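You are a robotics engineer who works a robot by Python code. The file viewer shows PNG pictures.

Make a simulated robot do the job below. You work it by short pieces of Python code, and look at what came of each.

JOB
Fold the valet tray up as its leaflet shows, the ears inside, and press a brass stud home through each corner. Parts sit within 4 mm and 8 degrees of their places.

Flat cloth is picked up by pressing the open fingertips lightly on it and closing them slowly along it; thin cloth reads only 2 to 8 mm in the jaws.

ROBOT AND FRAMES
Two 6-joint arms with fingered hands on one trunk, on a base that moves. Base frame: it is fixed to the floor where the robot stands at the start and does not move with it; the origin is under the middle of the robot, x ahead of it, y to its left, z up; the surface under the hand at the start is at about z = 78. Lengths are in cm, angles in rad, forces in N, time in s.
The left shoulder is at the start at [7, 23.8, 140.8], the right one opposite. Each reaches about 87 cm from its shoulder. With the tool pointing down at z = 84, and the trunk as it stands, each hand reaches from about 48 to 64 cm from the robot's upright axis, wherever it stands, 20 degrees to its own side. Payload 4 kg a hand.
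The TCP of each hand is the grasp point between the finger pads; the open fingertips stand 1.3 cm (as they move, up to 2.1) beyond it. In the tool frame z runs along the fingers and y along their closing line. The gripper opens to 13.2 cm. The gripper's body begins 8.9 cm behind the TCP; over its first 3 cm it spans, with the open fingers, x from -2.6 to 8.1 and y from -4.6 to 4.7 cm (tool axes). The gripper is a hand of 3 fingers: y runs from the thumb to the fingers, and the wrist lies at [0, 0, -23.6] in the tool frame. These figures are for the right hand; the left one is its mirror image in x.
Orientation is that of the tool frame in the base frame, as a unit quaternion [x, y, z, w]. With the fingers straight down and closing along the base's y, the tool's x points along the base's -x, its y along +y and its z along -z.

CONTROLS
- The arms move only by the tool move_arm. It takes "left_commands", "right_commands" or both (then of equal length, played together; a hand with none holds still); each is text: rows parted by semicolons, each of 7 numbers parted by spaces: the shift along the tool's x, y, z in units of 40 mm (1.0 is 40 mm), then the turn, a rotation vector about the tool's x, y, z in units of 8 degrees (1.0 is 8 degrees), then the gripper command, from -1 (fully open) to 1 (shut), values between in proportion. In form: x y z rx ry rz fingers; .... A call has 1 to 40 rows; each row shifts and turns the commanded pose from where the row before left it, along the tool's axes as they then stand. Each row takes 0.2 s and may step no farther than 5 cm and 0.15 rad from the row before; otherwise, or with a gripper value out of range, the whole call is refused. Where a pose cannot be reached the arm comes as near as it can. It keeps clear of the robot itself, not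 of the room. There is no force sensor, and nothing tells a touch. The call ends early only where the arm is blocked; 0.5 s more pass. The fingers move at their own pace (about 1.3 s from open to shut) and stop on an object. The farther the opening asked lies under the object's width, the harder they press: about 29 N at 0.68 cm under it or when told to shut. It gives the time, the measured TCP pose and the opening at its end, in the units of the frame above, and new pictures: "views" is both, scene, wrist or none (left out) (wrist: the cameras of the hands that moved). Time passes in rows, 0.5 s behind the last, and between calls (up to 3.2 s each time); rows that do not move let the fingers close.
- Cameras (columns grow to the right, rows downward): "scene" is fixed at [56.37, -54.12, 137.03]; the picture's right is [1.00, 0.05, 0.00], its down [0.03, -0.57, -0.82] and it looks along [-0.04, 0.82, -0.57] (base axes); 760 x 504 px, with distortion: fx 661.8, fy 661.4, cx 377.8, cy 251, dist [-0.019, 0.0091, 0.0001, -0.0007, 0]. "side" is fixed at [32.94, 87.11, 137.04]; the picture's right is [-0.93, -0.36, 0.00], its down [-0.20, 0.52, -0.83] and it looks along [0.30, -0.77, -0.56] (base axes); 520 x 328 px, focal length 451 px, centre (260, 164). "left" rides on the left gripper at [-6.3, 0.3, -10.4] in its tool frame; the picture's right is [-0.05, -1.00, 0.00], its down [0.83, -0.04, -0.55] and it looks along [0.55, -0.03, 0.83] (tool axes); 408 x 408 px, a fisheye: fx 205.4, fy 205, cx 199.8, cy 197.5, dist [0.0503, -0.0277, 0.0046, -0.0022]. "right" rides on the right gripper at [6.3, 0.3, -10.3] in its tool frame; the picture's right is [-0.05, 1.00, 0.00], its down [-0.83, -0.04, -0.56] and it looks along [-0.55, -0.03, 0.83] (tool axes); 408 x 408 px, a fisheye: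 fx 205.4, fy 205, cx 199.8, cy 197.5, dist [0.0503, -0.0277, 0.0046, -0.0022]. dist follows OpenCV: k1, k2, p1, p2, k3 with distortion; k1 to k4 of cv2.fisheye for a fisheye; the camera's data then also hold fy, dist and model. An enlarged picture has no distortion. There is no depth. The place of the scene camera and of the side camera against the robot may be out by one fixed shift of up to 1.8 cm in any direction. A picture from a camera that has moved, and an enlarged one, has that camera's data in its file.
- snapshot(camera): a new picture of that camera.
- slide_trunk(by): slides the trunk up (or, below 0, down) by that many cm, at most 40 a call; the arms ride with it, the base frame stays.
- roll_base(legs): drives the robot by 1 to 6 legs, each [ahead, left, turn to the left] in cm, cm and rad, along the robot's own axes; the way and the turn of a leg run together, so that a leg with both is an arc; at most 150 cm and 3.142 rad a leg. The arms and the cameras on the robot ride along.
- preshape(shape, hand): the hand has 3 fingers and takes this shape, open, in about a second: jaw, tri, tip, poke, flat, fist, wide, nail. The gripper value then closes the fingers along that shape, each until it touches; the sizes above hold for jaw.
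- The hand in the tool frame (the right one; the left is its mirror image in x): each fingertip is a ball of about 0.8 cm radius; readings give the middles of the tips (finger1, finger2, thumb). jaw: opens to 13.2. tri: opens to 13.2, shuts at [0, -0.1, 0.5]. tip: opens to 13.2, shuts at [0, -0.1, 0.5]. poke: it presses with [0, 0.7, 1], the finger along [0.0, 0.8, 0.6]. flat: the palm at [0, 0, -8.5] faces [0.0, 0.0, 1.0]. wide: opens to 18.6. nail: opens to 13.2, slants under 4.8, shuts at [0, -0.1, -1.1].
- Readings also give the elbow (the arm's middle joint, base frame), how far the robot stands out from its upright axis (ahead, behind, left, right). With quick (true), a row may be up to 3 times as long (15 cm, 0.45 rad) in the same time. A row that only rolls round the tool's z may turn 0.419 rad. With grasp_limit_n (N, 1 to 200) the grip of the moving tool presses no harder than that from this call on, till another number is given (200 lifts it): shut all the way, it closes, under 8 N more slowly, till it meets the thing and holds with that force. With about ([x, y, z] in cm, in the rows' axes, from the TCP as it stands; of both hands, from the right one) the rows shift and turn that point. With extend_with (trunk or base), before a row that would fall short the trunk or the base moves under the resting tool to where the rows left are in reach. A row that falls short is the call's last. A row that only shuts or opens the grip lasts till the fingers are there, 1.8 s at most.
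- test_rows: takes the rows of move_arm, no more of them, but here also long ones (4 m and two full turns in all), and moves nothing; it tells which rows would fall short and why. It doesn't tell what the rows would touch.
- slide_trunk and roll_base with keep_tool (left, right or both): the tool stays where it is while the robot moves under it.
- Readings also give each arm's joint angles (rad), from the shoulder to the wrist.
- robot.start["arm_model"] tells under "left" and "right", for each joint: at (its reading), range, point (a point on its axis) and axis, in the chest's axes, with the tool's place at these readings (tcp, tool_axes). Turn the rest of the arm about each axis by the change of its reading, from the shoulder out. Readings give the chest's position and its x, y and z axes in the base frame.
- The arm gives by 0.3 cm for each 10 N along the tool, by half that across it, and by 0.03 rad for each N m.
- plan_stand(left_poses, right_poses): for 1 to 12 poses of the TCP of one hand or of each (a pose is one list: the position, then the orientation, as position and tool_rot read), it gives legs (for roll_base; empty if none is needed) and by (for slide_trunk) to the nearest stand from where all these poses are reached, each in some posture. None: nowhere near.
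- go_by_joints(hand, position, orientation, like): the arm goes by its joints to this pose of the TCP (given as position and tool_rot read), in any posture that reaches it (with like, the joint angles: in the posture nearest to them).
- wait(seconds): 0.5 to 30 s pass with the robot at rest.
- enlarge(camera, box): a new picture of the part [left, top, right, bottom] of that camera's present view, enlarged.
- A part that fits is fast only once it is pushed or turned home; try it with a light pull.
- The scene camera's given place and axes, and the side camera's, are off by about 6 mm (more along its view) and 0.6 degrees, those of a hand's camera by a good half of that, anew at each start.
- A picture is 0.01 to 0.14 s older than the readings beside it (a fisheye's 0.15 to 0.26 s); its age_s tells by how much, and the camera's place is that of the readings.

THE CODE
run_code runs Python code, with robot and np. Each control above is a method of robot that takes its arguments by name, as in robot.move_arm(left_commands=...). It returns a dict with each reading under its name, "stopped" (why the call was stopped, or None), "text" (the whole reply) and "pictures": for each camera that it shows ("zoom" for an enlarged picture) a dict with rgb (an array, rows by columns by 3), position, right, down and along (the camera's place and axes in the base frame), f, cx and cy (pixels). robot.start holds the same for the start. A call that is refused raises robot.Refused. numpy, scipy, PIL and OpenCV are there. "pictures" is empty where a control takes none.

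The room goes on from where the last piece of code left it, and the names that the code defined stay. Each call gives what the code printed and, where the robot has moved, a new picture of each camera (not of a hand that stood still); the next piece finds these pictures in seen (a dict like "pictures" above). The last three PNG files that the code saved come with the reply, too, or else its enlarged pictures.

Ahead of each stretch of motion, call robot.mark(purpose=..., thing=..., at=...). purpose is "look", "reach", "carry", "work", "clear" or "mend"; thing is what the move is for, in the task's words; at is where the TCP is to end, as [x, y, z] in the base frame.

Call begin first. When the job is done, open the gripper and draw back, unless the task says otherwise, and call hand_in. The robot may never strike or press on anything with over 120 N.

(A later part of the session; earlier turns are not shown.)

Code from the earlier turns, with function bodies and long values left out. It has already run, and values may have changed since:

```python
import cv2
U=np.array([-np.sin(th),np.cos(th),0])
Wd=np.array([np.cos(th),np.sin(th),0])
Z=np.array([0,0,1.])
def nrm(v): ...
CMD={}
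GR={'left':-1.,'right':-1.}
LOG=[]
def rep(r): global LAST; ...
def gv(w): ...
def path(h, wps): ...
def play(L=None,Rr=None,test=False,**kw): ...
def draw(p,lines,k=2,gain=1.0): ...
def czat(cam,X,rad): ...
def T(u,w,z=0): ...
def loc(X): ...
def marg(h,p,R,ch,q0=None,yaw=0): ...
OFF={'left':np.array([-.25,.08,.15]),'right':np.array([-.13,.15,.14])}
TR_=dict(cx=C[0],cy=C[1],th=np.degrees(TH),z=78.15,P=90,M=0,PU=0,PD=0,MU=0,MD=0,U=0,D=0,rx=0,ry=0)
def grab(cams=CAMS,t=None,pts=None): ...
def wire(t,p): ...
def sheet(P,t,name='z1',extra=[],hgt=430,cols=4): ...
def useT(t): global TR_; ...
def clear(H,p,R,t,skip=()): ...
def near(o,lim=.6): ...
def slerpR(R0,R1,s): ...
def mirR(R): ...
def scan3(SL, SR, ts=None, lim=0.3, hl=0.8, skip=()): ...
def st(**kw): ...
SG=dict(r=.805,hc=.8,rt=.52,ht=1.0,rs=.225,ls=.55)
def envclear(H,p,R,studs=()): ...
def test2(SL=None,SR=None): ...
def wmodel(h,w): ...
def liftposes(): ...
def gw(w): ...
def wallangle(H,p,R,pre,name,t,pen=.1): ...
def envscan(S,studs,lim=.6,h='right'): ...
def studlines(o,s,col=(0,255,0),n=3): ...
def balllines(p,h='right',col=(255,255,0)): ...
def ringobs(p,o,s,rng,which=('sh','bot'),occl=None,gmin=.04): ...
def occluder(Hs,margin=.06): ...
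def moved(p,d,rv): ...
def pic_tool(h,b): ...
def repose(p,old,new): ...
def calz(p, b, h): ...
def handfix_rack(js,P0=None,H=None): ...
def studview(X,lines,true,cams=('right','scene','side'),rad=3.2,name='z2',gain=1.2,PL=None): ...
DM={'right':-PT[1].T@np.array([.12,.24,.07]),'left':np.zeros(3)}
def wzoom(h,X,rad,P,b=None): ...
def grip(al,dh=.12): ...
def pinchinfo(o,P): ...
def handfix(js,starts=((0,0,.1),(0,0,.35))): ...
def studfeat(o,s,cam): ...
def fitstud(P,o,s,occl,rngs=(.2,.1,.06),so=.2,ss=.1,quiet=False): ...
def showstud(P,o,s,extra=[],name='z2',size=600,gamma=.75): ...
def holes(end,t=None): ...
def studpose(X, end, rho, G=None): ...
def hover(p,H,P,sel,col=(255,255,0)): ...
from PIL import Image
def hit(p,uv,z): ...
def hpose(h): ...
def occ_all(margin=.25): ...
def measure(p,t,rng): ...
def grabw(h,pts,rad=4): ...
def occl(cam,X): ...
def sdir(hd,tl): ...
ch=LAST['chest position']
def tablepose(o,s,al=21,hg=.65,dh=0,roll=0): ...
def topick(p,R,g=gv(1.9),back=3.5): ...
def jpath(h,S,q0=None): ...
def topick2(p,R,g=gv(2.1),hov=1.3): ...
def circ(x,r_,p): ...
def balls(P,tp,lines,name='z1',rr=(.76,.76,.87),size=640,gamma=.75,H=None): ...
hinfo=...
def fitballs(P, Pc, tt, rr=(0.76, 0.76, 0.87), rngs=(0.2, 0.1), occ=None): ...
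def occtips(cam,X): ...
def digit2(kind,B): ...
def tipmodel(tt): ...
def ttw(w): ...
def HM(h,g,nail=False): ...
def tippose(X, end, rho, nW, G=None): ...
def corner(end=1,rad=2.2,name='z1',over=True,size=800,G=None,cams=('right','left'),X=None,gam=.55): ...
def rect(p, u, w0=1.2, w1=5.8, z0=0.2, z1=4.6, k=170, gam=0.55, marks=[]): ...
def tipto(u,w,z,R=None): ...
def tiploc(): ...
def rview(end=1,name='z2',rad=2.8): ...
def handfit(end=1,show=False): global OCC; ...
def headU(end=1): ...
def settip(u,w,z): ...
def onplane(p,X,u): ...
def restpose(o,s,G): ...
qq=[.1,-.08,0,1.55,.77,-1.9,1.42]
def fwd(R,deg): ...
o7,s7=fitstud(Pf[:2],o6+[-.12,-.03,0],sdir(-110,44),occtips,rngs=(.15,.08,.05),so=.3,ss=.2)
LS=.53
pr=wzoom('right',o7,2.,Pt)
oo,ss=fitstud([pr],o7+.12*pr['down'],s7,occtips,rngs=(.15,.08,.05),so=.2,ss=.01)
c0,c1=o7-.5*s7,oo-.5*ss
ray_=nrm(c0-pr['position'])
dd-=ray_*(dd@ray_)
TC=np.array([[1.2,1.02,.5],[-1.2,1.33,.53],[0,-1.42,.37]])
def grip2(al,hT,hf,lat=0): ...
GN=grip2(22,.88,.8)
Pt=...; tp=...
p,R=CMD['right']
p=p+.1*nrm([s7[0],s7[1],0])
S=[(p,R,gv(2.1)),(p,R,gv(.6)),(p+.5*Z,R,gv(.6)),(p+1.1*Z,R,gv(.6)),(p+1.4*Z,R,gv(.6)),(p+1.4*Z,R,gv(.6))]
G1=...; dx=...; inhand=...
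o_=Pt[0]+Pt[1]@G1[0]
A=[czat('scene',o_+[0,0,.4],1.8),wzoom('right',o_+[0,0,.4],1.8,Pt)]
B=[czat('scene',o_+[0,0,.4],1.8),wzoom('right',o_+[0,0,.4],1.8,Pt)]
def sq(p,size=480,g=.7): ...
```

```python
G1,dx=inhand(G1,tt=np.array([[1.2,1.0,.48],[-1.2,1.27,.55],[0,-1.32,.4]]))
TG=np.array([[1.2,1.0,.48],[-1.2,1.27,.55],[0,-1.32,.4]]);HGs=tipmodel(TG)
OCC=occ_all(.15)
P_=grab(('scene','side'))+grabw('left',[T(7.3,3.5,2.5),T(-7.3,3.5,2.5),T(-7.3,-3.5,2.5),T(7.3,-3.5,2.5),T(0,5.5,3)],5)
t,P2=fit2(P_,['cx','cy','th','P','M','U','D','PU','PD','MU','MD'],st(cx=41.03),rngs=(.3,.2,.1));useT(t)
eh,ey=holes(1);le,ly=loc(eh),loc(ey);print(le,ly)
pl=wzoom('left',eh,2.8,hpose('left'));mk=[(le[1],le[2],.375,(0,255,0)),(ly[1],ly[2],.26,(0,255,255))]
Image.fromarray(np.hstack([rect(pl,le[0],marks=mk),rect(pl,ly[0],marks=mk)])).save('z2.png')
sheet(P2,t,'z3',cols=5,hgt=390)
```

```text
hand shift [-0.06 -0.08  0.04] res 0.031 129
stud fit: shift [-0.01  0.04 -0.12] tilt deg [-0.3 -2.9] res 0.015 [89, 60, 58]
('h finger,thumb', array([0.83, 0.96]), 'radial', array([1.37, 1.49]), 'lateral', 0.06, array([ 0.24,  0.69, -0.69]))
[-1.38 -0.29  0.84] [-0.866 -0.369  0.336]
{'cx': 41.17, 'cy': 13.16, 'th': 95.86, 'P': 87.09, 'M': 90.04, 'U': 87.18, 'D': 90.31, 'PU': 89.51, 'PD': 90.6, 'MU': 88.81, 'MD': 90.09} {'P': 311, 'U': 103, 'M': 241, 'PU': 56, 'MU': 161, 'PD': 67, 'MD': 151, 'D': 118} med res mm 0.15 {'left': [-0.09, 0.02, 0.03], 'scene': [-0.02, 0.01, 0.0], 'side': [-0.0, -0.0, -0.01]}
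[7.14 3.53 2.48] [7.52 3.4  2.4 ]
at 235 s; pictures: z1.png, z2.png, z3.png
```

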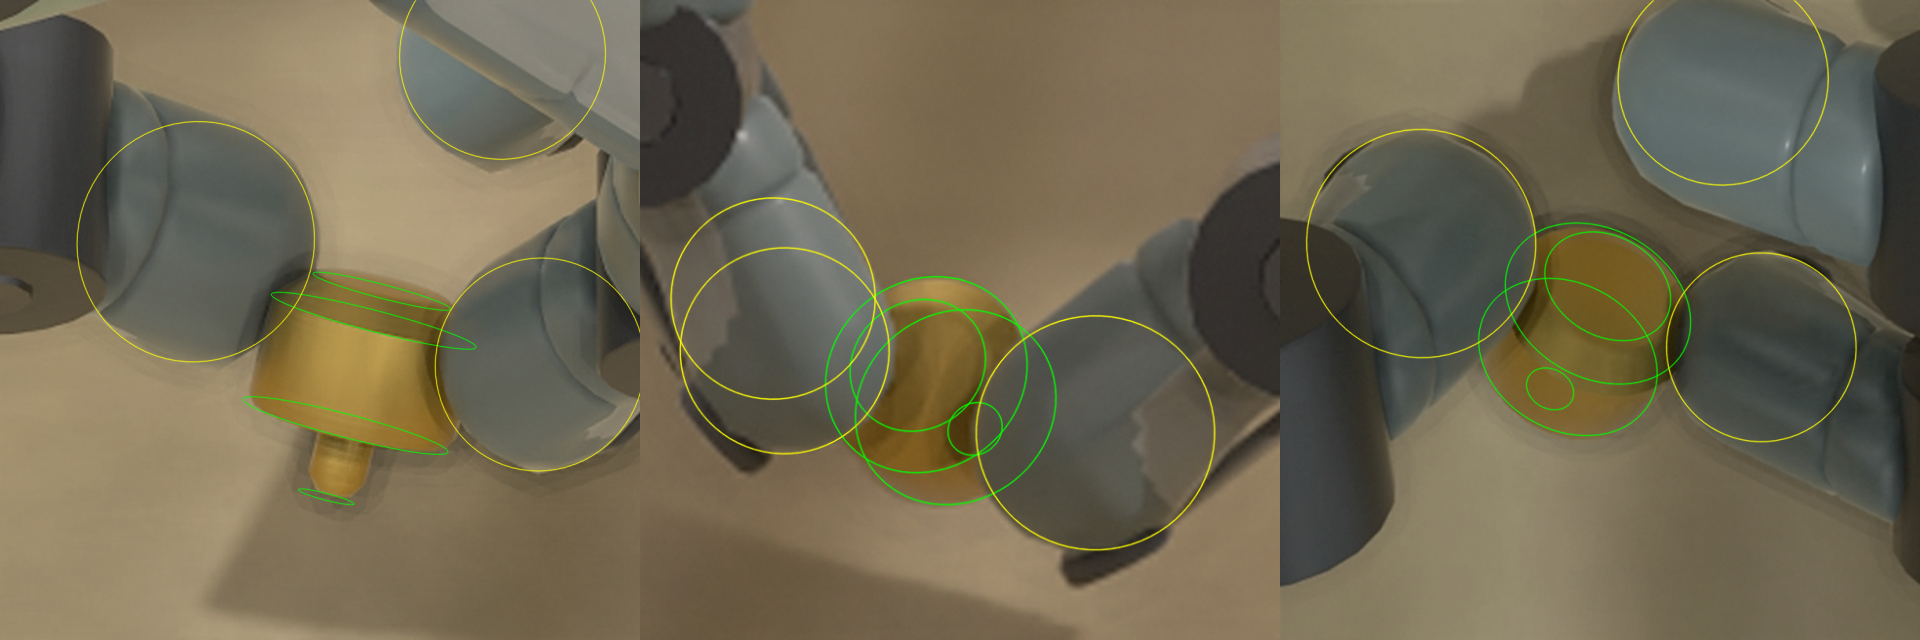

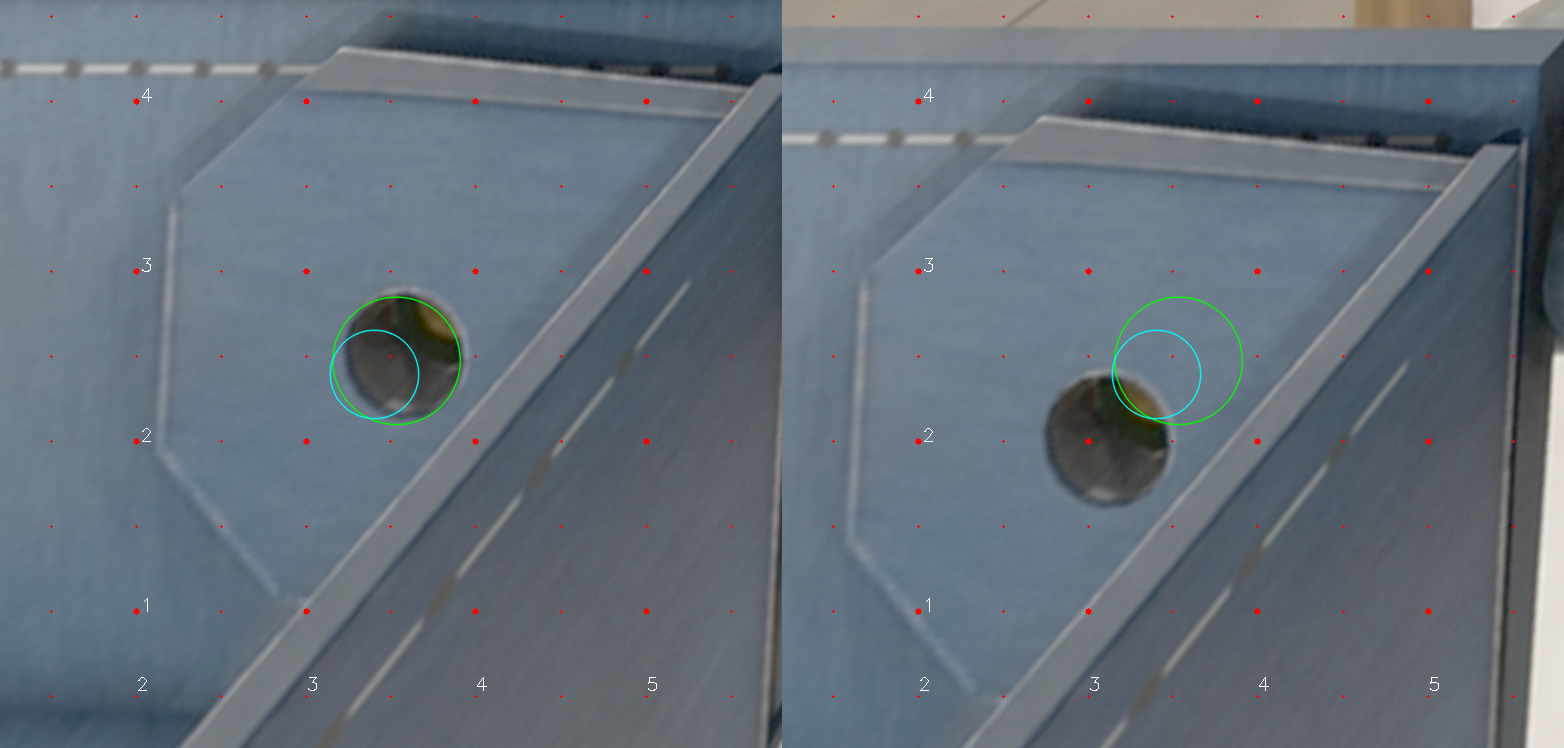

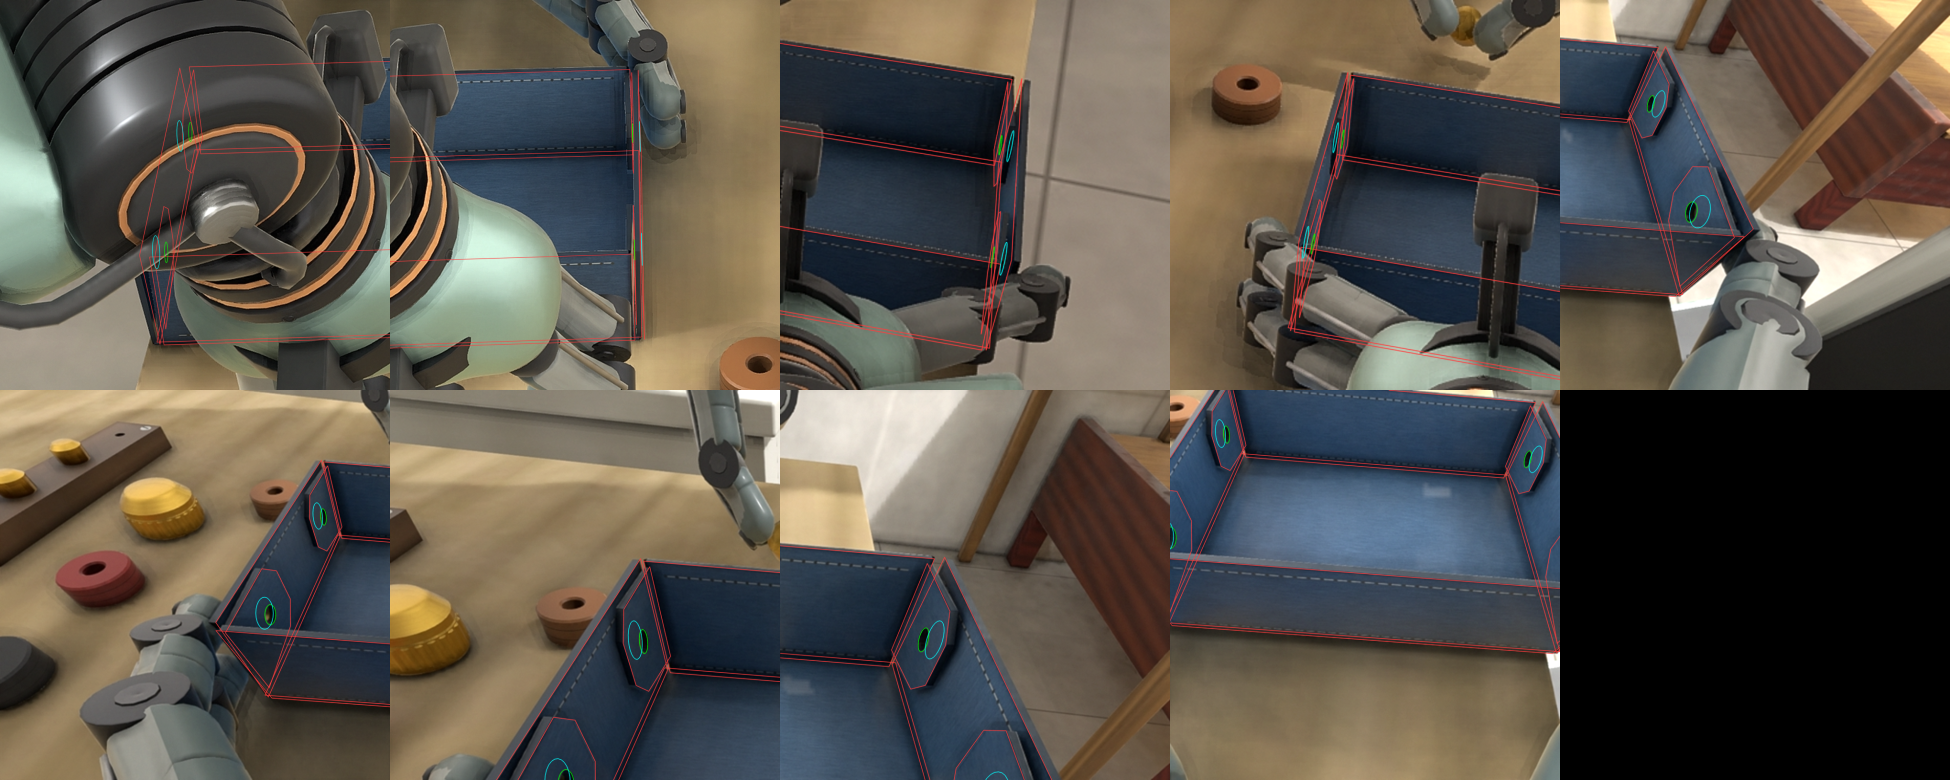

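```python
G1=(np.array([-1.36,-.27,.81]),nrm([-.856,-.368,.36]),None);nW=nrm(G1[1]+.04*np.array([.3,0,.9]))
OFF['right']=np.array([.55,-.15,.22]);RHO=44
p,R=tippose(T(6.45,3.46,2.46),1,RHO,nW);pH,_=tippose(T(7.65,3.4,2.4),1,RHO,nW)
print(near(clear(HGs,pH,R,st(U=90,PU=90)),.5));p=p-OFF['right']
pc,Rc=CMD['right']
W=[(7,np.array([44.5,5.3,85.6]),fwd(slerpR(Rc,R,.42),14),None),(7,p-4*R[:,2]+1.0*Z-1.2*U,fwd(R,4),None),(4,p-.5*R[:,2]-.35*U,R,None),(2,p,R,None),(1,p,R,None)]
S=path('right',W);print([j[0] for j in jpath('right',S)])
pl_,Rl_=CMD['left'];SL=[(pl_,Rl_,GR['left'])]*4+[(pl_,Rl_,GR['left']+.032)]
w1=scan3(None,S,lim=.5);ok=test2(SL,S);print(w1,ok)
if ok and w1>.1:
    robot.mark(purpose='carry',thing='brass stud to the first corner',at=list(map(float,p)))
    r=play(None,S[:0]+S) if False else None
```

```text
{'B': (0.1, 'f-1mid'), 'P': (0.02, 'Tnail'), 'PU': (0.02, 'Tnail'), 'U': (0.3, 'Tnail'), 'table': (0.3, 'f-1mid')}
[0.42, 0.41, 0.4, 0.37, 0.33, 0.3, 0.28, 0.21, 0.16, 0.11, 0.09, 0.07, 0.07, 0.08, 0.08, 0.1, 0.1, 0.09, 0.09, 0.08, 0.08]
17 {'r': {'B': (0.49, 'f-1mid'), 'P': (0.3, 'Tnail')}} (2.5, 'Tmid', 'Tnail')
18 {'r': {'B': (0.26, 'f-1mid'), 'P': (0.07, 'Tnail'), 'table': (0.46, 'f-1mid')}} (2.05, 'Tmid', 'Tnail')
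19 {'r': {'B': (0.16, 'f-1mid'), 'P': (-0.03, 'Tnail'), 'table': (0.36, 'f-1mid')}} (1.83, 'Tmid', 'Tnail')
20 {'r': {'B': (0.16, 'f-1mid'), 'P': (-0.03, 'Tnail'), 'table': (0.36, 'f-1mid')}} (1.83, 'Tmid', 'Tnail')
-0.03 True
at 235 s; pictures: scene, side
```

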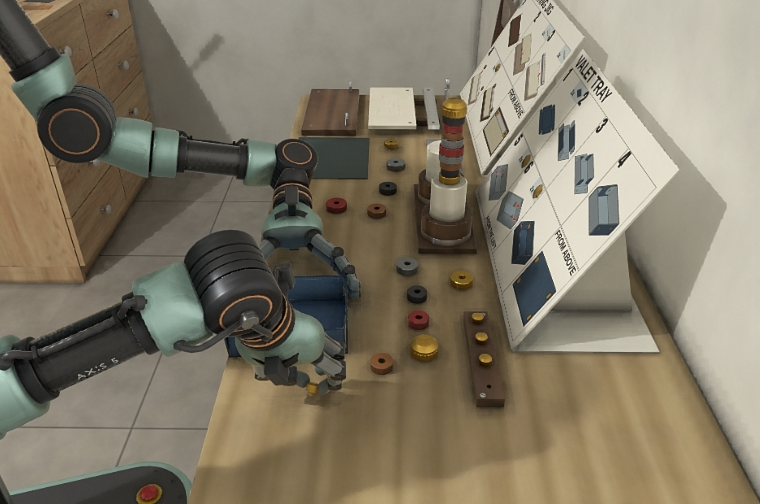

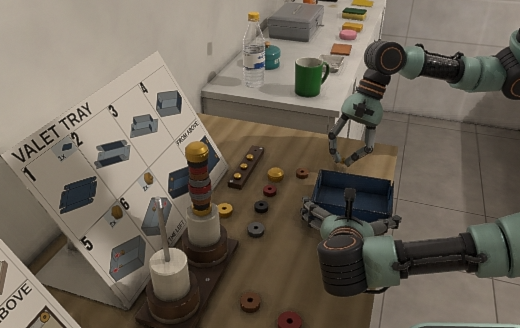

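```python
vt=nrm(TG[1]-TG[2]);nl=np.cross(vt,G1[1]);nl=nrm(nl*np.sign(nl[2]));vp=np.cross(G1[1],nl);vp*=np.sign(vp@vt)
for da in(0,-3,-6):
  for dv in(-3,0,3):
    for rho in(43,46):
        nW=nrm(G1[1]+np.radians(da)*nl+np.radians(dv)*vp);pH,R=tippose(T(7.65,3.4,2.4),1,rho,nW)
        print(da,dv,rho,near(clear(HGs,pH,R,st(U=90,PU=90)),.3),round(marg('right',pH,R,ch,qq,.35)[0],2))
```

```text
0 -3 43 {'B': (0.25, 'f-1mid'), 'P': (0.02, 'Tnail'), 'PU': (-0.05, 'Tnail'), 'U': (0.23, 'Tnail')} 0.06
0 -3 46 {'B': (0.11, 'f-1mid'), 'P': (0.08, 'Tnail'), 'PU': (-0.05, 'Tnail'), 'U': (0.23, 'Tnail')} 0.09
0 0 43 {'B': (0.21, 'f-1mid'), 'P': (0.04, 'Tnail'), 'PU': (0.04, 'f-1ball')} 0.06
0 0 46 {'B': (0.06, 'f-1mid'), 'P': (0.1, 'Tnail'), 'PU': (0.04, 'f-1ball'), 'table': (0.26, 'f-1mid')} 0.09
0 3 43 {'B': (0.18, 'f-1mid'), 'P': (0.07, 'Tnail'), 'PU': (-0.03, 'f-1ball'), 'U': (0.25, 'f-1ball')} 0.06
0 3 46 {'B': (0.03, 'f-1mid'), 'P': (0.12, 'Tnail'), 'PU': (-0.03, 'f-1ball'), 'U': (0.25, 'f-1ball'), 'table': (0.23, 'f-1mid')} 0.09
-3 -3 43 {'P': (0.07, 'Tnail'), 'PU': (-0.03, 'Tball'), 'U': (0.24, 'Tnail')} 0.06
-3 -3 46 {'B': (0.2, 'f-1mid'), 'P': (0.13, 'Tnail'), 'PU': (-0.03, 'Tball'), 'U': (0.24, 'Tdist')} 0.08
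-3 0 43 {'P': (0.09, 'Tnail'), 'PU': (0.04, 'f-1ball')} 0.06
-3 0 46 {'B': (0.15, 'f-1mid'), 'P': (0.15, 'Tnail'), 'PU': (0.04, 'f-1ball')} 0.09
-3 3 43 {'B': (0.27, 'f-1mid'), 'P': (0.13, 'Tnail'), 'PU': (-0.04, 'f-1ball'), 'U': (0.24, 'f-1ball')} 0.06
-3 3 46 {'B': (0.11, 'f-1mid'), 'P': (0.18, 'Tnail'), 'PU': (-0.04, 'f-1ball'), 'U': (0.24, 'f-1ball')} 0.09
-6 -3 43 {'P': (0.12, 'Tnail'), 'PU': (-0.04, 'Tdist'), 'U': (0.21, 'Tdist')} 0.05
-6 -3 46 {'B': (0.29, 'f-1mid'), 'P': (0.18, 'Tnail'), 'PU': (-0.03, 'Tball'), 'U': (0.22, 'Tdist')} 0.08
-6 0 43 {'P': (0.15, 'Tnail'), 'PU': (0.03, 'f-1ball')} 0.05
-6 0 46 {'B': (0.23, 'f-1mid'), 'P': (0.2, 'Tnail'), 'PU': (0.03, 'f-1ball')} 0.08
-6 3 43 {'P': (0.18, 'Tnail'), 'PU': (-0.04, 'f-1ball'), 'U': (0.24, 'f-1ball')} 0.06
-6 3 46 {'B': (0.19, 'f-1mid'), 'P': (0.24, 'Tnail'), 'PU': (-0.04, 'f-1ball'), 'U': (0.24, 'f-1ball')} 0.09
at 235 s; pictures: none, as the robot has not moved
```

```python
nW=nrm(G1[1]+np.radians(-4)*nl+np.radians(.5)*vp);RHO=45
p,R=tippose(T(6.4,3.34,2.52),1,RHO,nW);p=p-OFF['right']
W=[(7,np.array([44.5,5.3,85.6]),fwd(slerpR(Rc,R,.42),14),None),(7,p-4*R[:,2]+1.0*Z-1.2*U,fwd(R,4),None),(4,p-.5*R[:,2]-.35*U,R,None),(2,p,R,None),(1,p,R,None)]
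S=path('right',W)
SL=[(pl_,Rl_,GR['left'])]*3+[(pl_,Rl_,GR['left']+.032)]
w1=scan3(None,S,lim=.4);ok=test2(SL,S);print(w1,ok)
if ok and w1>.1:
    robot.mark(purpose='carry',thing='brass stud to the first corner',at=list(map(float,p)))
    r=play(SL,S);Pq=rview()
```

```text
18 {'r': {'P': (0.33, 'Tnail')}} (2.26, 'Tdist', 'Tnail')
19 {'r': {'B': (0.34, 'f-1mid'), 'P': (0.22, 'Tnail')}} (2.04, 'Tdist', 'Tnail')
20 {'r': {'B': (0.34, 'f-1mid'), 'P': (0.22, 'Tnail')}} (2.04, 'Tdist', 'Tnail')
0.22 True
t 240.4 stopped None base [-2.07, 6.92, 0.35] chest [-1.55, 6.94, 128.75]
left [40.67 17.61 80.22] err [ 0.27 -0.17  0.02] rot [-0.1  0.3  0. ] w 16.56 [[-1.23, 9.0, -0.55], [1.22, 8.88, -0.57], [-0.02, -9.18, -0.65]] [0.272, -0.127, 0.0, 1.054, 1.068, -1.627, -0.274]
right [36.38 15.91 81.19] err [ 0.4  -0.18  0.16] rot [-0.1 -0.1  0. ] w 0.87 [[1.17, 1.03, 0.35], [-1.16, 1.24, 0.55], [0.01, -1.29, 0.4]] [0.0, -0.066, 0.0, 1.684, 0.768, -1.772, 1.429]
ear [7.14 3.53 2.48] eyelet [7.52 3.4  2.4 ] tip [6.4  3.34 2.52]
at 240 s; pictures: scene, right, left, side, z1.png, z2.png
```

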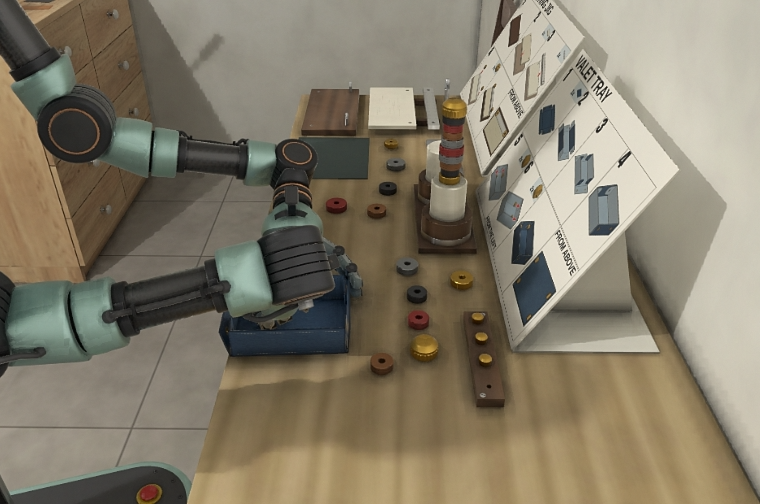

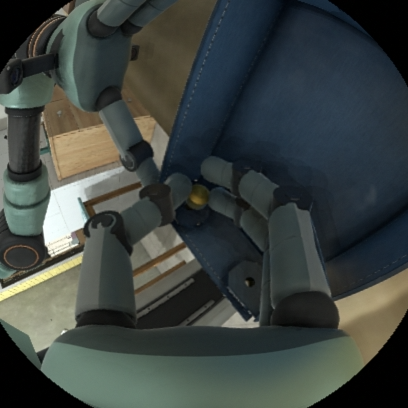

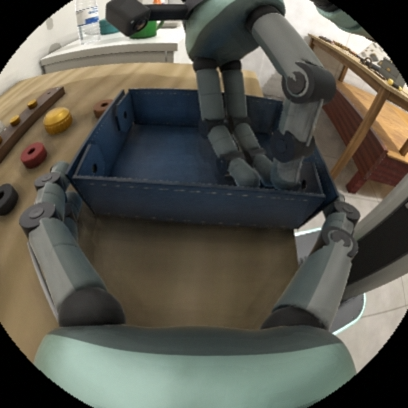

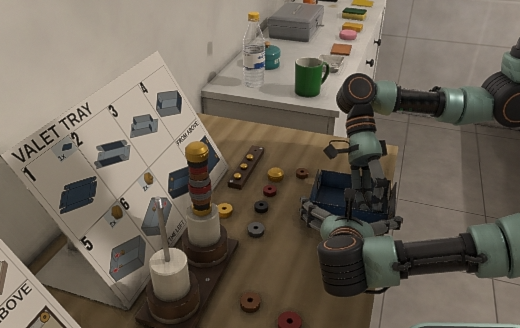

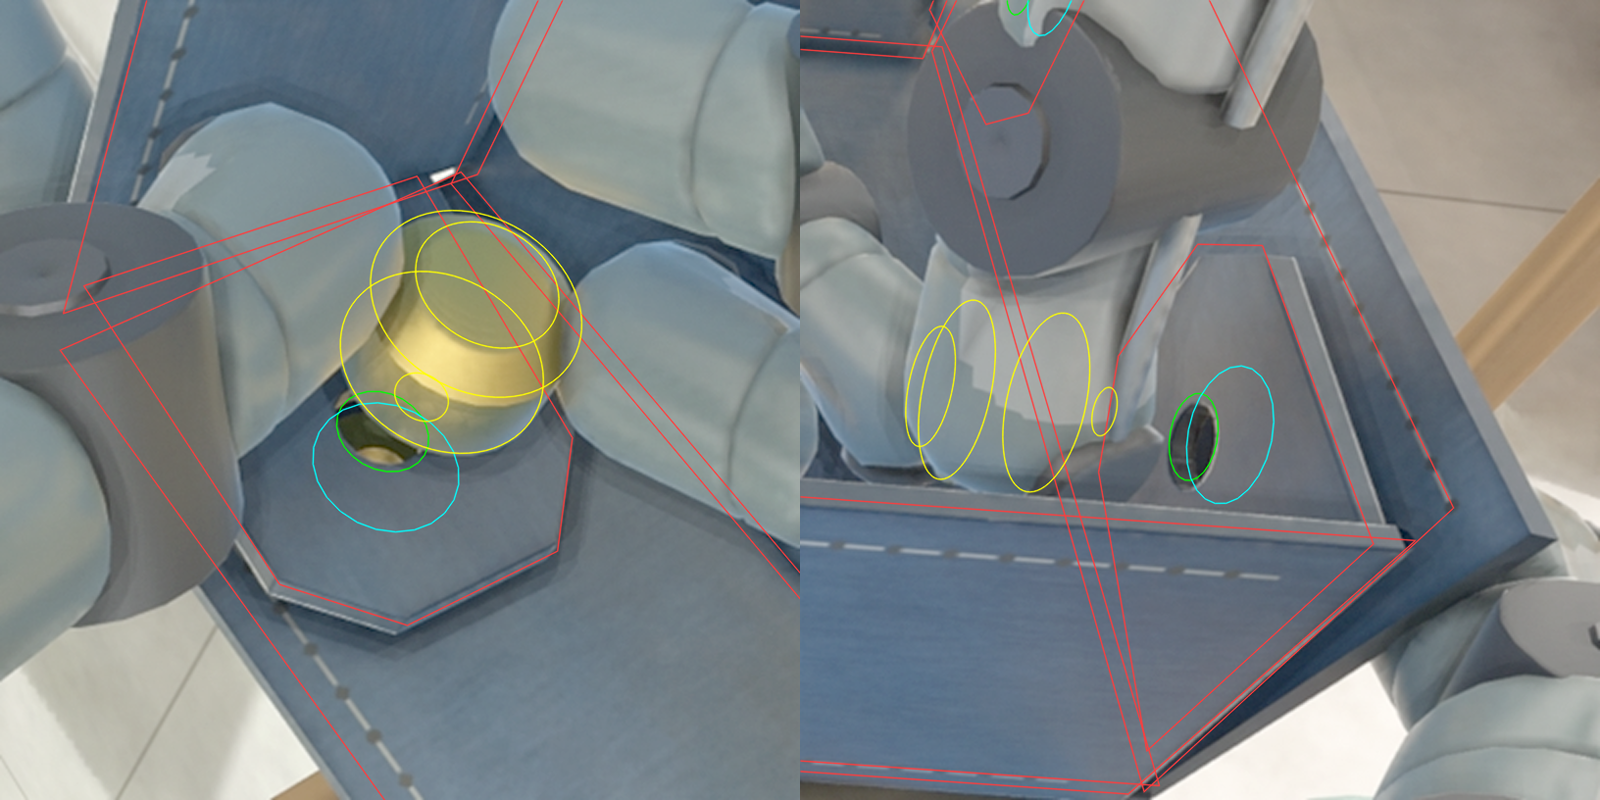

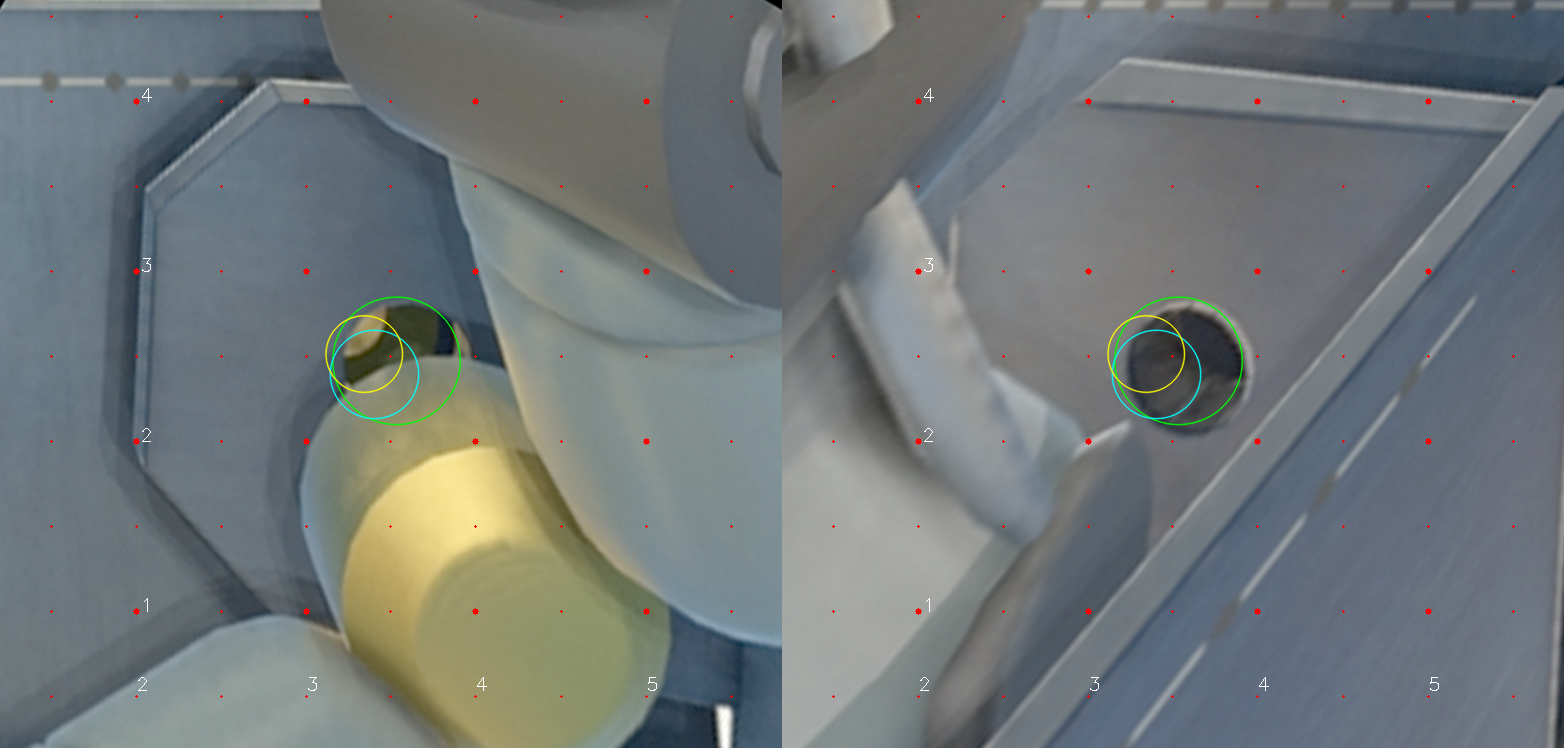

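```python
print(r['text'][:1500])
for l in LOG:
    if 163<l['time_s']<176: print(l['time_s'],l['left_grip_width'],l['left_fingertips'])
robot.mark(purpose='work',thing='end walls of the tray, held upright',at=list(map(float,pl_)))
r=play([(pl_,Rl_,gw(15.5))],None,grasp_limit_n=10);Pq=rview()
```

```text
time_s: 240.4
left_position: [40.67, 17.61, 80.22]
left_tool_rot: [0.538, 0.618, -0.379, 0.431]
left_grip_width: 16.56
left_shape: wide
left_fingertips: [[-1.23, 9.0, -0.55], [1.22, 8.88, -0.57], [-0.02, -9.18, -0.65]]
left_joint angles: [0.272, -0.127, 0.0, 1.054, 1.068, -1.627, -0.274]
left_elbow: [8.63, 31.61, 98.98]
right_position: [36.38, 15.91, 81.19]
right_tool_rot: [0.872, 0.28, -0.081, -0.393]
right_grip_width: 0.87
right_shape: tip
right_fingertips: [[1.17, 1.03, 0.35], [-1.16, 1.24, 0.55], [0.01, -1.29, 0.4]]
right_joint angles: [0.0, -0.066, 0.0, 1.684, 0.768, -1.772, 1.429]
right_elbow: [15.2, -10.49, 96.7]
left joints allow a turn about the tool's z of: [2.618, -3.142]
right joints allow a turn about the tool's z of: [1.571, -4.363]
trunk travel left (down, up): [-73.3, 20.7]
robot x, y, heading: [-2.07, 6.92, 0.35]
stands out: [53.6, 26.6, 29.9, 29.6]
chest position: [-1.55, 6.94, 128.75]
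chest axes: [[0.9391, 0.3436, -0.0021], [-0.3436, 0.9391, 0.0001], [0.002, 0.0006, 1.0]]
163.4 13.2 [[-1.29, 7.45, 0.57], [1.18, 7.33, 0.54], [0.03, -7.59, 0.56]]
164.3 18.43 [[-1.21, 10.16, -1.19], [1.19, 10.22, -1.2], [-0.01, -10.16, -1.53]]
166.3 18.44 [[-1.21, 10.16, -1.19], [1.16, 10.25, -1.33], [-0.01, -10.16, -1.53]]
168.6 18.5 [[-1.21, 10.16, -1.19], [1.16, 10.25, -1.33], [-0.11, -10.21, -1.55]]
169.9 15.99 [[-1.19, 8.31, -0.12], [1.25, 8.24, -0.02], [0.01, -8.69, -0.38]]
174.5 15.87 [[-1.23, 8.57, -0.22], [1.22, 8.79, -0.28], [0.0, -8.87, -0.49]]
175.8 15.86 [[-1.23, 8.57, -0.22], [1.22, 8.79, -0.28], [0.0, -8.87, -0.49]]
t 241.4 stopped None base [-2.07, 6.92, 0.35] chest [-1.55, 6.93, 128.75]
left [40.63 17.54 80.45] err [ 0.23 -0.24  0.25] rot [0.1 0.3 0. ] w 15.92 [[-1.22, 8.29, -0.13], [1.2, 8.23, -0.05], [-0.01, -8.4, -0.3]] [0.271, -0.129, 0.0, 1.059, 1.066, -1.627, -0.271]
right [36.38 15.9  81.19] err [ 0.4  -0.19  0.16] rot [-0.1 -0.1  0. ] w 0.87 [[1.17, 1.03, 0.35], [-1.16, 1.24, 0.55], [0.01, -1.29, 0.4]] [0.0, -0.066, 0.0, 1.684, 0.768, -1.772, 1.429]
ear [7.14 3.53 2.48] eyelet [7.52 3.4  2.4 ] tip [6.4  3.34 2.52]
at 241 s; pictures: scene, left, side, z1.png, z2.png
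```

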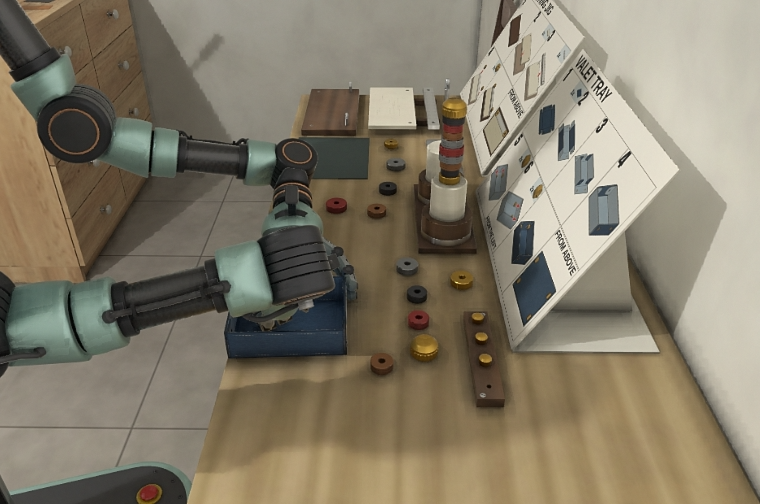

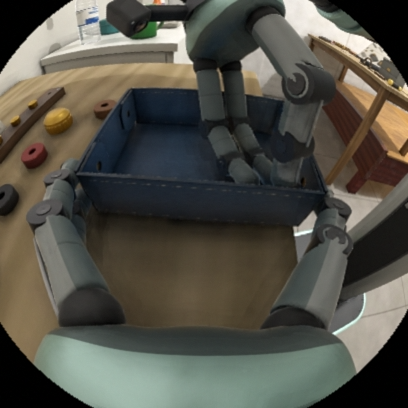

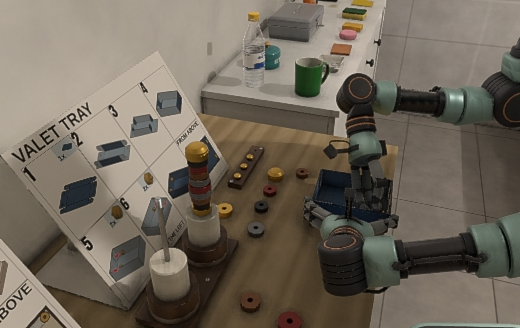

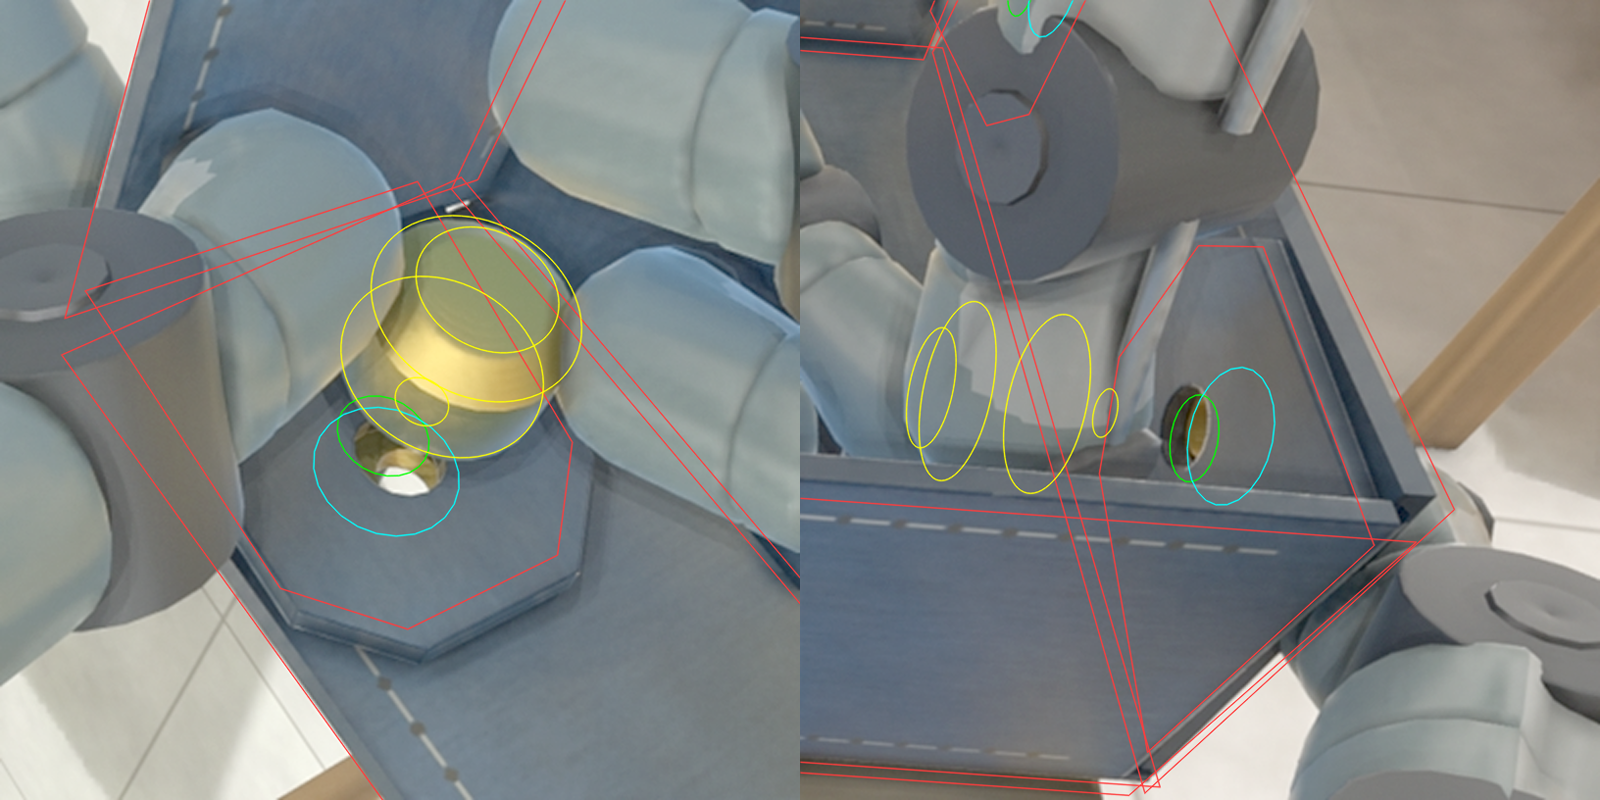

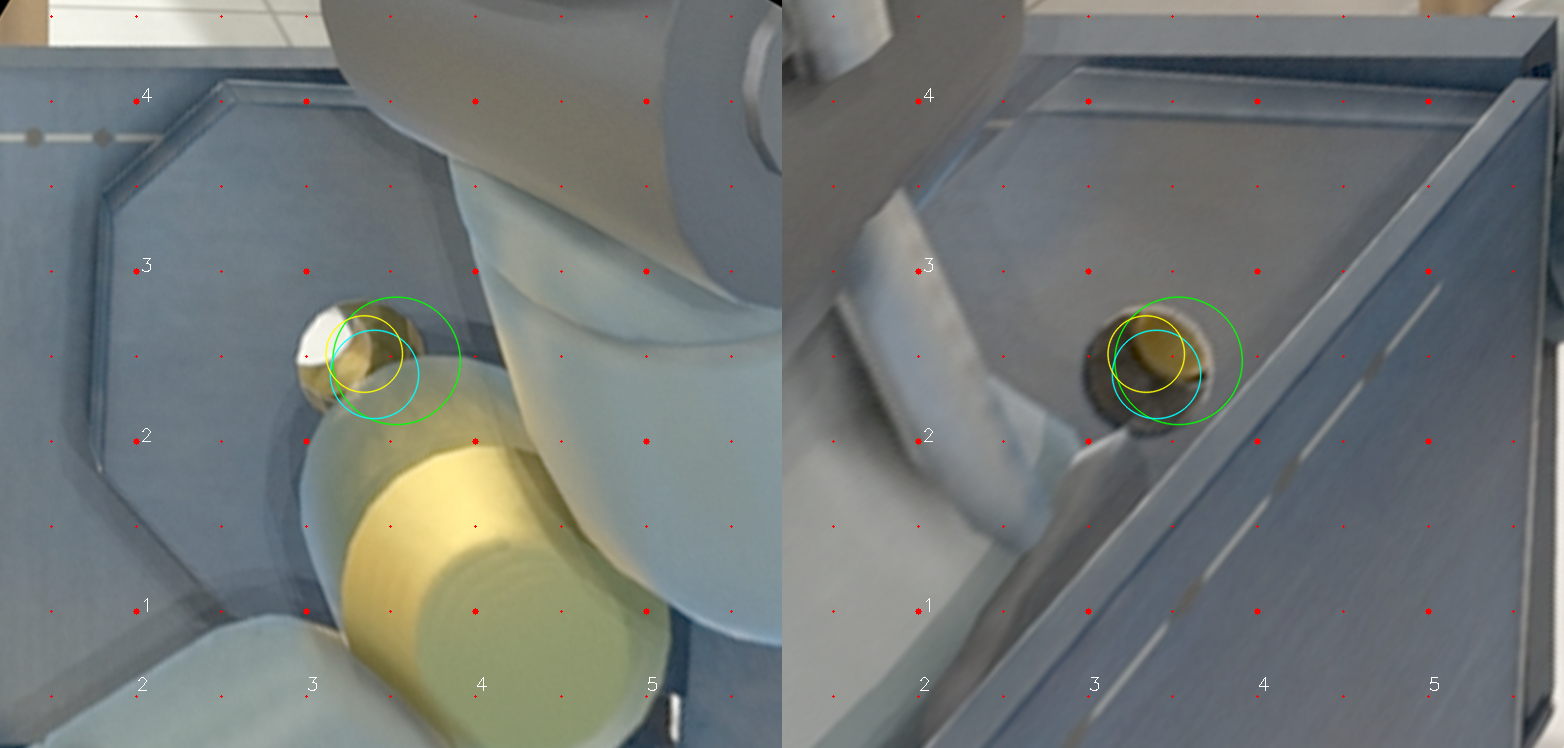

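```python
OCC=occ_all(.15)
P_=grab(('scene','side'))+grabw('left',[T(7.3,3.5,2.5),T(-7.3,3.5,2.5),T(-7.3,-3.5,2.5),T(0,5.5,3)],5)
t,P2=fit2(P_,['cx','cy','th','P','M','U','D','PU','PD'],st(cy=12.9,U=90.5,D=90.5,PU=90.5),rngs=(.25,.15,.1));useT(t)
def hv(end=1,name='z3',X=None,rad=2.2,cams=('left','side')):
    Pc=hpose('right');o=Pc[0]+Pc[1]@G1[0];s=Pc[1]@G1[1];tp=TG@Pc[1].T+Pc[0];X=o if X is None else X
    P=[wzoom(c,X,rad,hpose(c)) if c in('left','right') else czat(c,X,rad) for c in cams];ims=[]
    for p in P:
        L=studlines(o,s,(255,255,0),4)+[(circ(x,r_,p),(255,0,255)) for x,r_ in zip(tp,(.76,.76,.87))]+[(circ(x@Pc[1].T+Pc[0],r_,p),(255,0,255)) for x,r_,t_ in zip(*HGs) if t_=='Tnail']+wire(TR_,p)
        im=draw(dict(p,rgb=(255*(p['rgb']/255.)**.55).astype(np.uint8)),L,k=2);h,w=im.shape[:2];m=min(h,w);ims.append(cv2.resize(im[(h-m)//2:(h+m)//2,(w-m)//2:(w+m)//2],(800,800)))
    Image.fromarray(np.hstack(ims)).save(name+'.png')
hv()
def eyeview(end,w,z,ew,ez,name='z2',ue=7.12,k=330,cams=('right','left')):
    ims=[]
    for c in cams:
        p=wzoom(c,T(end*ue,w,z),1.6,hpose(c));mk=[(w,z,.375,(0,255,0))]
        for u_,col in((7.35,(0,255,255)),(7.65,(0,128,255))): a=onplane(p,T(end*u_,ew,ez),end*ue);mk.append((a[0],a[1],.255,col))
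        ims.append(rect(p,end*ue,w-1.1,w+1.1,z-1.1,z+1.1,k,marks=mk))
    Image.fromarray(np.hstack(ims)).save(name+'.png')
eh,ey=holes(1);print(loc(eh),loc(ey),tiploc());eyeview(1,*loc(eh)[1:],3.4,2.4,ue=loc(eh)[0])
```

```text
{'cx': 41.02, 'cy': 12.95, 'th': 95.47, 'P': 86.93, 'M': 90.62, 'U': 92.89, 'D': 90.89, 'PU': 93.14, 'PD': 90.53} {'M': 310, 'P': 250, 'PU': 3, 'MU': 2, 'U': 7, 'PD': 72, 'MD': 149, 'D': 114} med res mm 0.13 {'left': [-0.0, 0.02, -0.0], 'scene': [-0.0, -0.02, 0.02], 'side': [0.01, -0.01, 0.03]}
[7.01 3.54 2.49] [7.27 3.4  2.39] [6.26 3.49 2.52]
at 241 s; pictures: z3.png, z2.png
```

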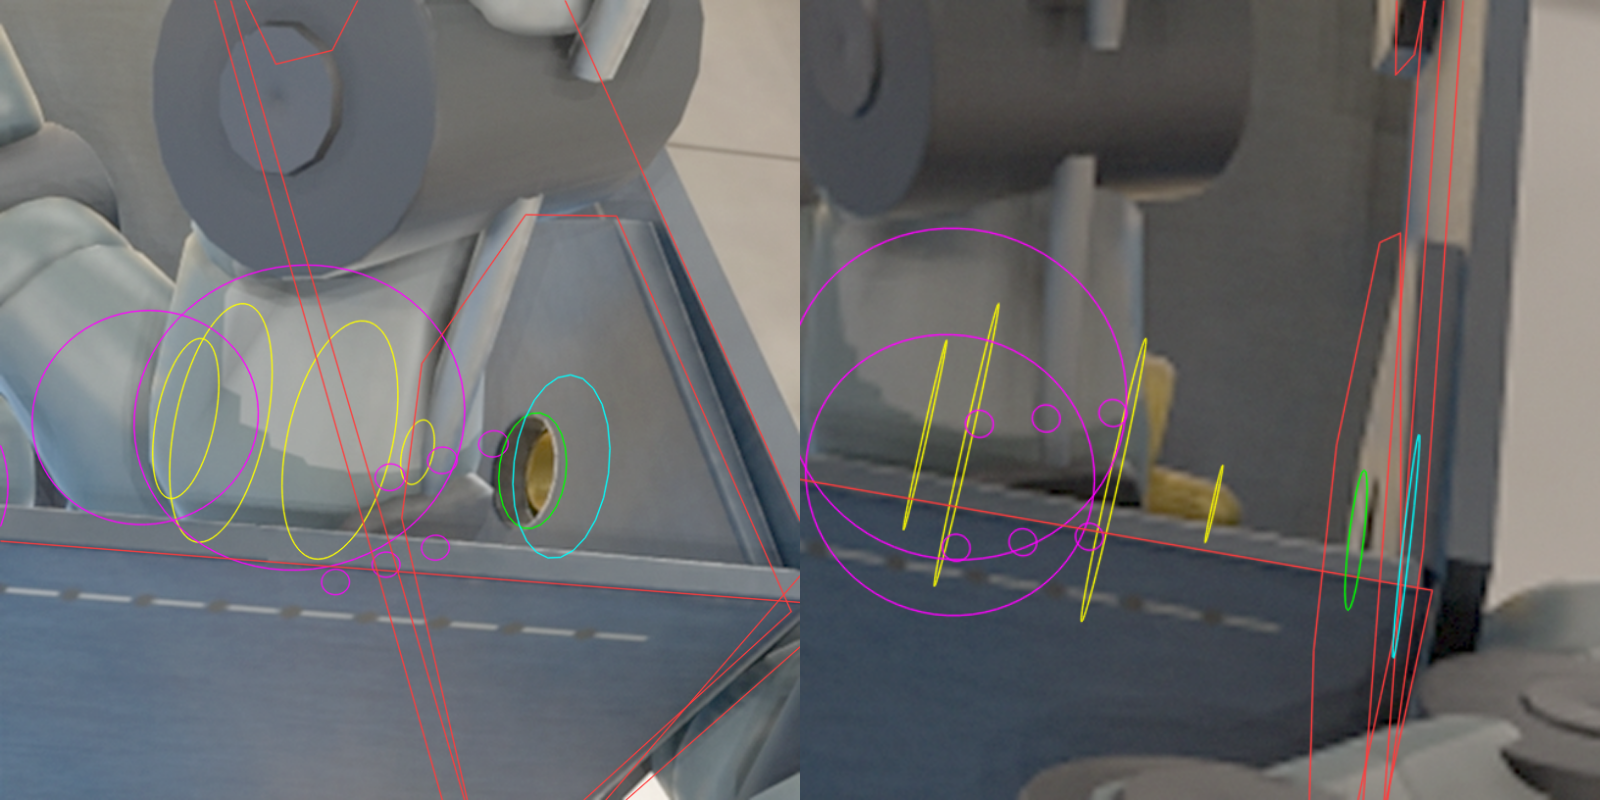

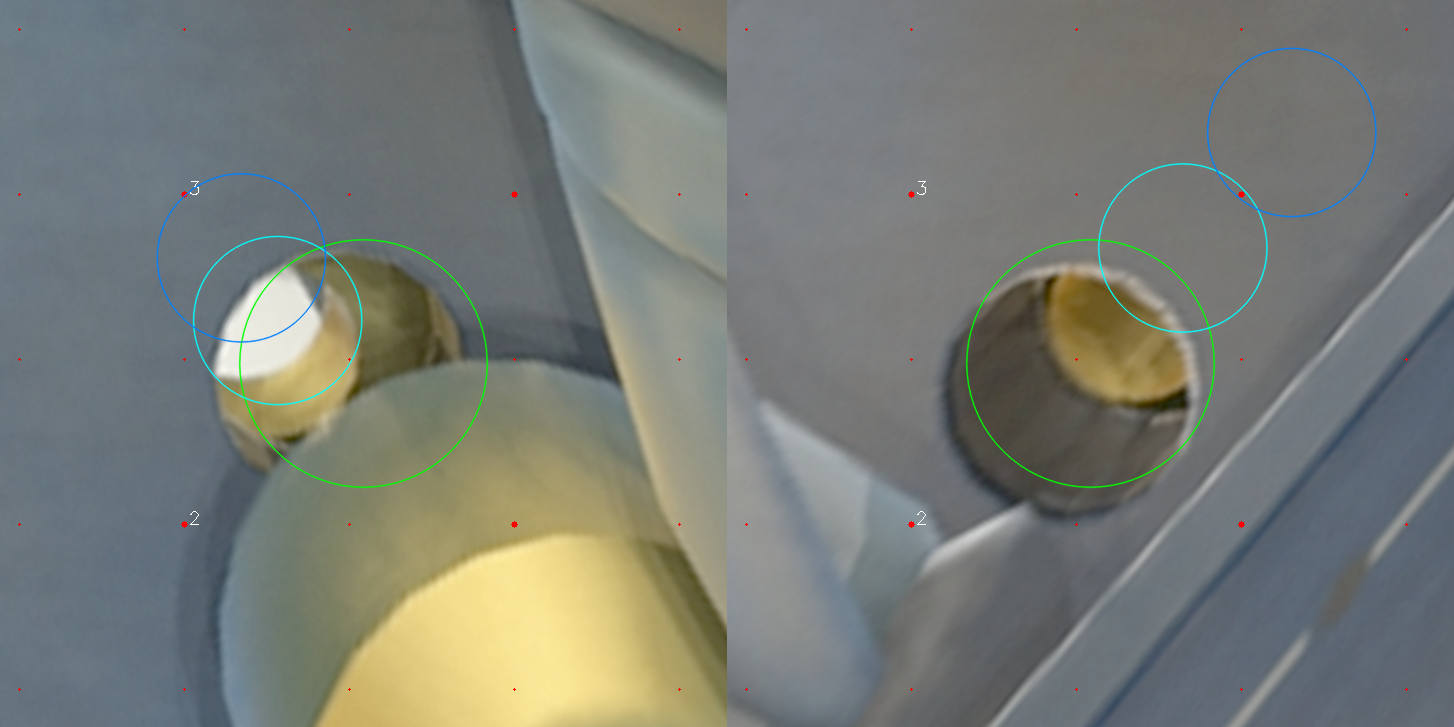

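```python
def refit(G,name='z1',so=.1):
    global Pt,tp
    Pt=hpose('right');tp=TG@Pt[1].T+Pt[0];o=Pt[0]+Pt[1]@G[0];s=Pt[1]@G[1]
    pr=wzoom('right',o-.5*s,1.4,Pt);pr['cam']='right'
    o,s=fitstud([pr],o,s,occtips,rngs=(.1,.06,.04),so=so,ss=.15);showstud([pr],o,s,name=name,size=800,gamma=.55)
    G=(Pt[1].T@(o-Pt[0]),Pt[1].T@s,None);print(G[0].round(2),G[1].round(3),'tip',loc(o+LS*s),'axis',np.round([s@U,s@Wd,s[2]],3));return G
Gx=refit(G1)
```

```text
stud fit: shift [-0.07 -0.02 -0.  ] tilt deg [-3.1  0.1] res 0.003 [72]
[-1.42 -0.28  0.86] [-0.842 -0.351  0.409] tip [6.33 3.52 2.46] axis [ 0.993  0.08  -0.085]
at 241 s; pictures: z1.png
```

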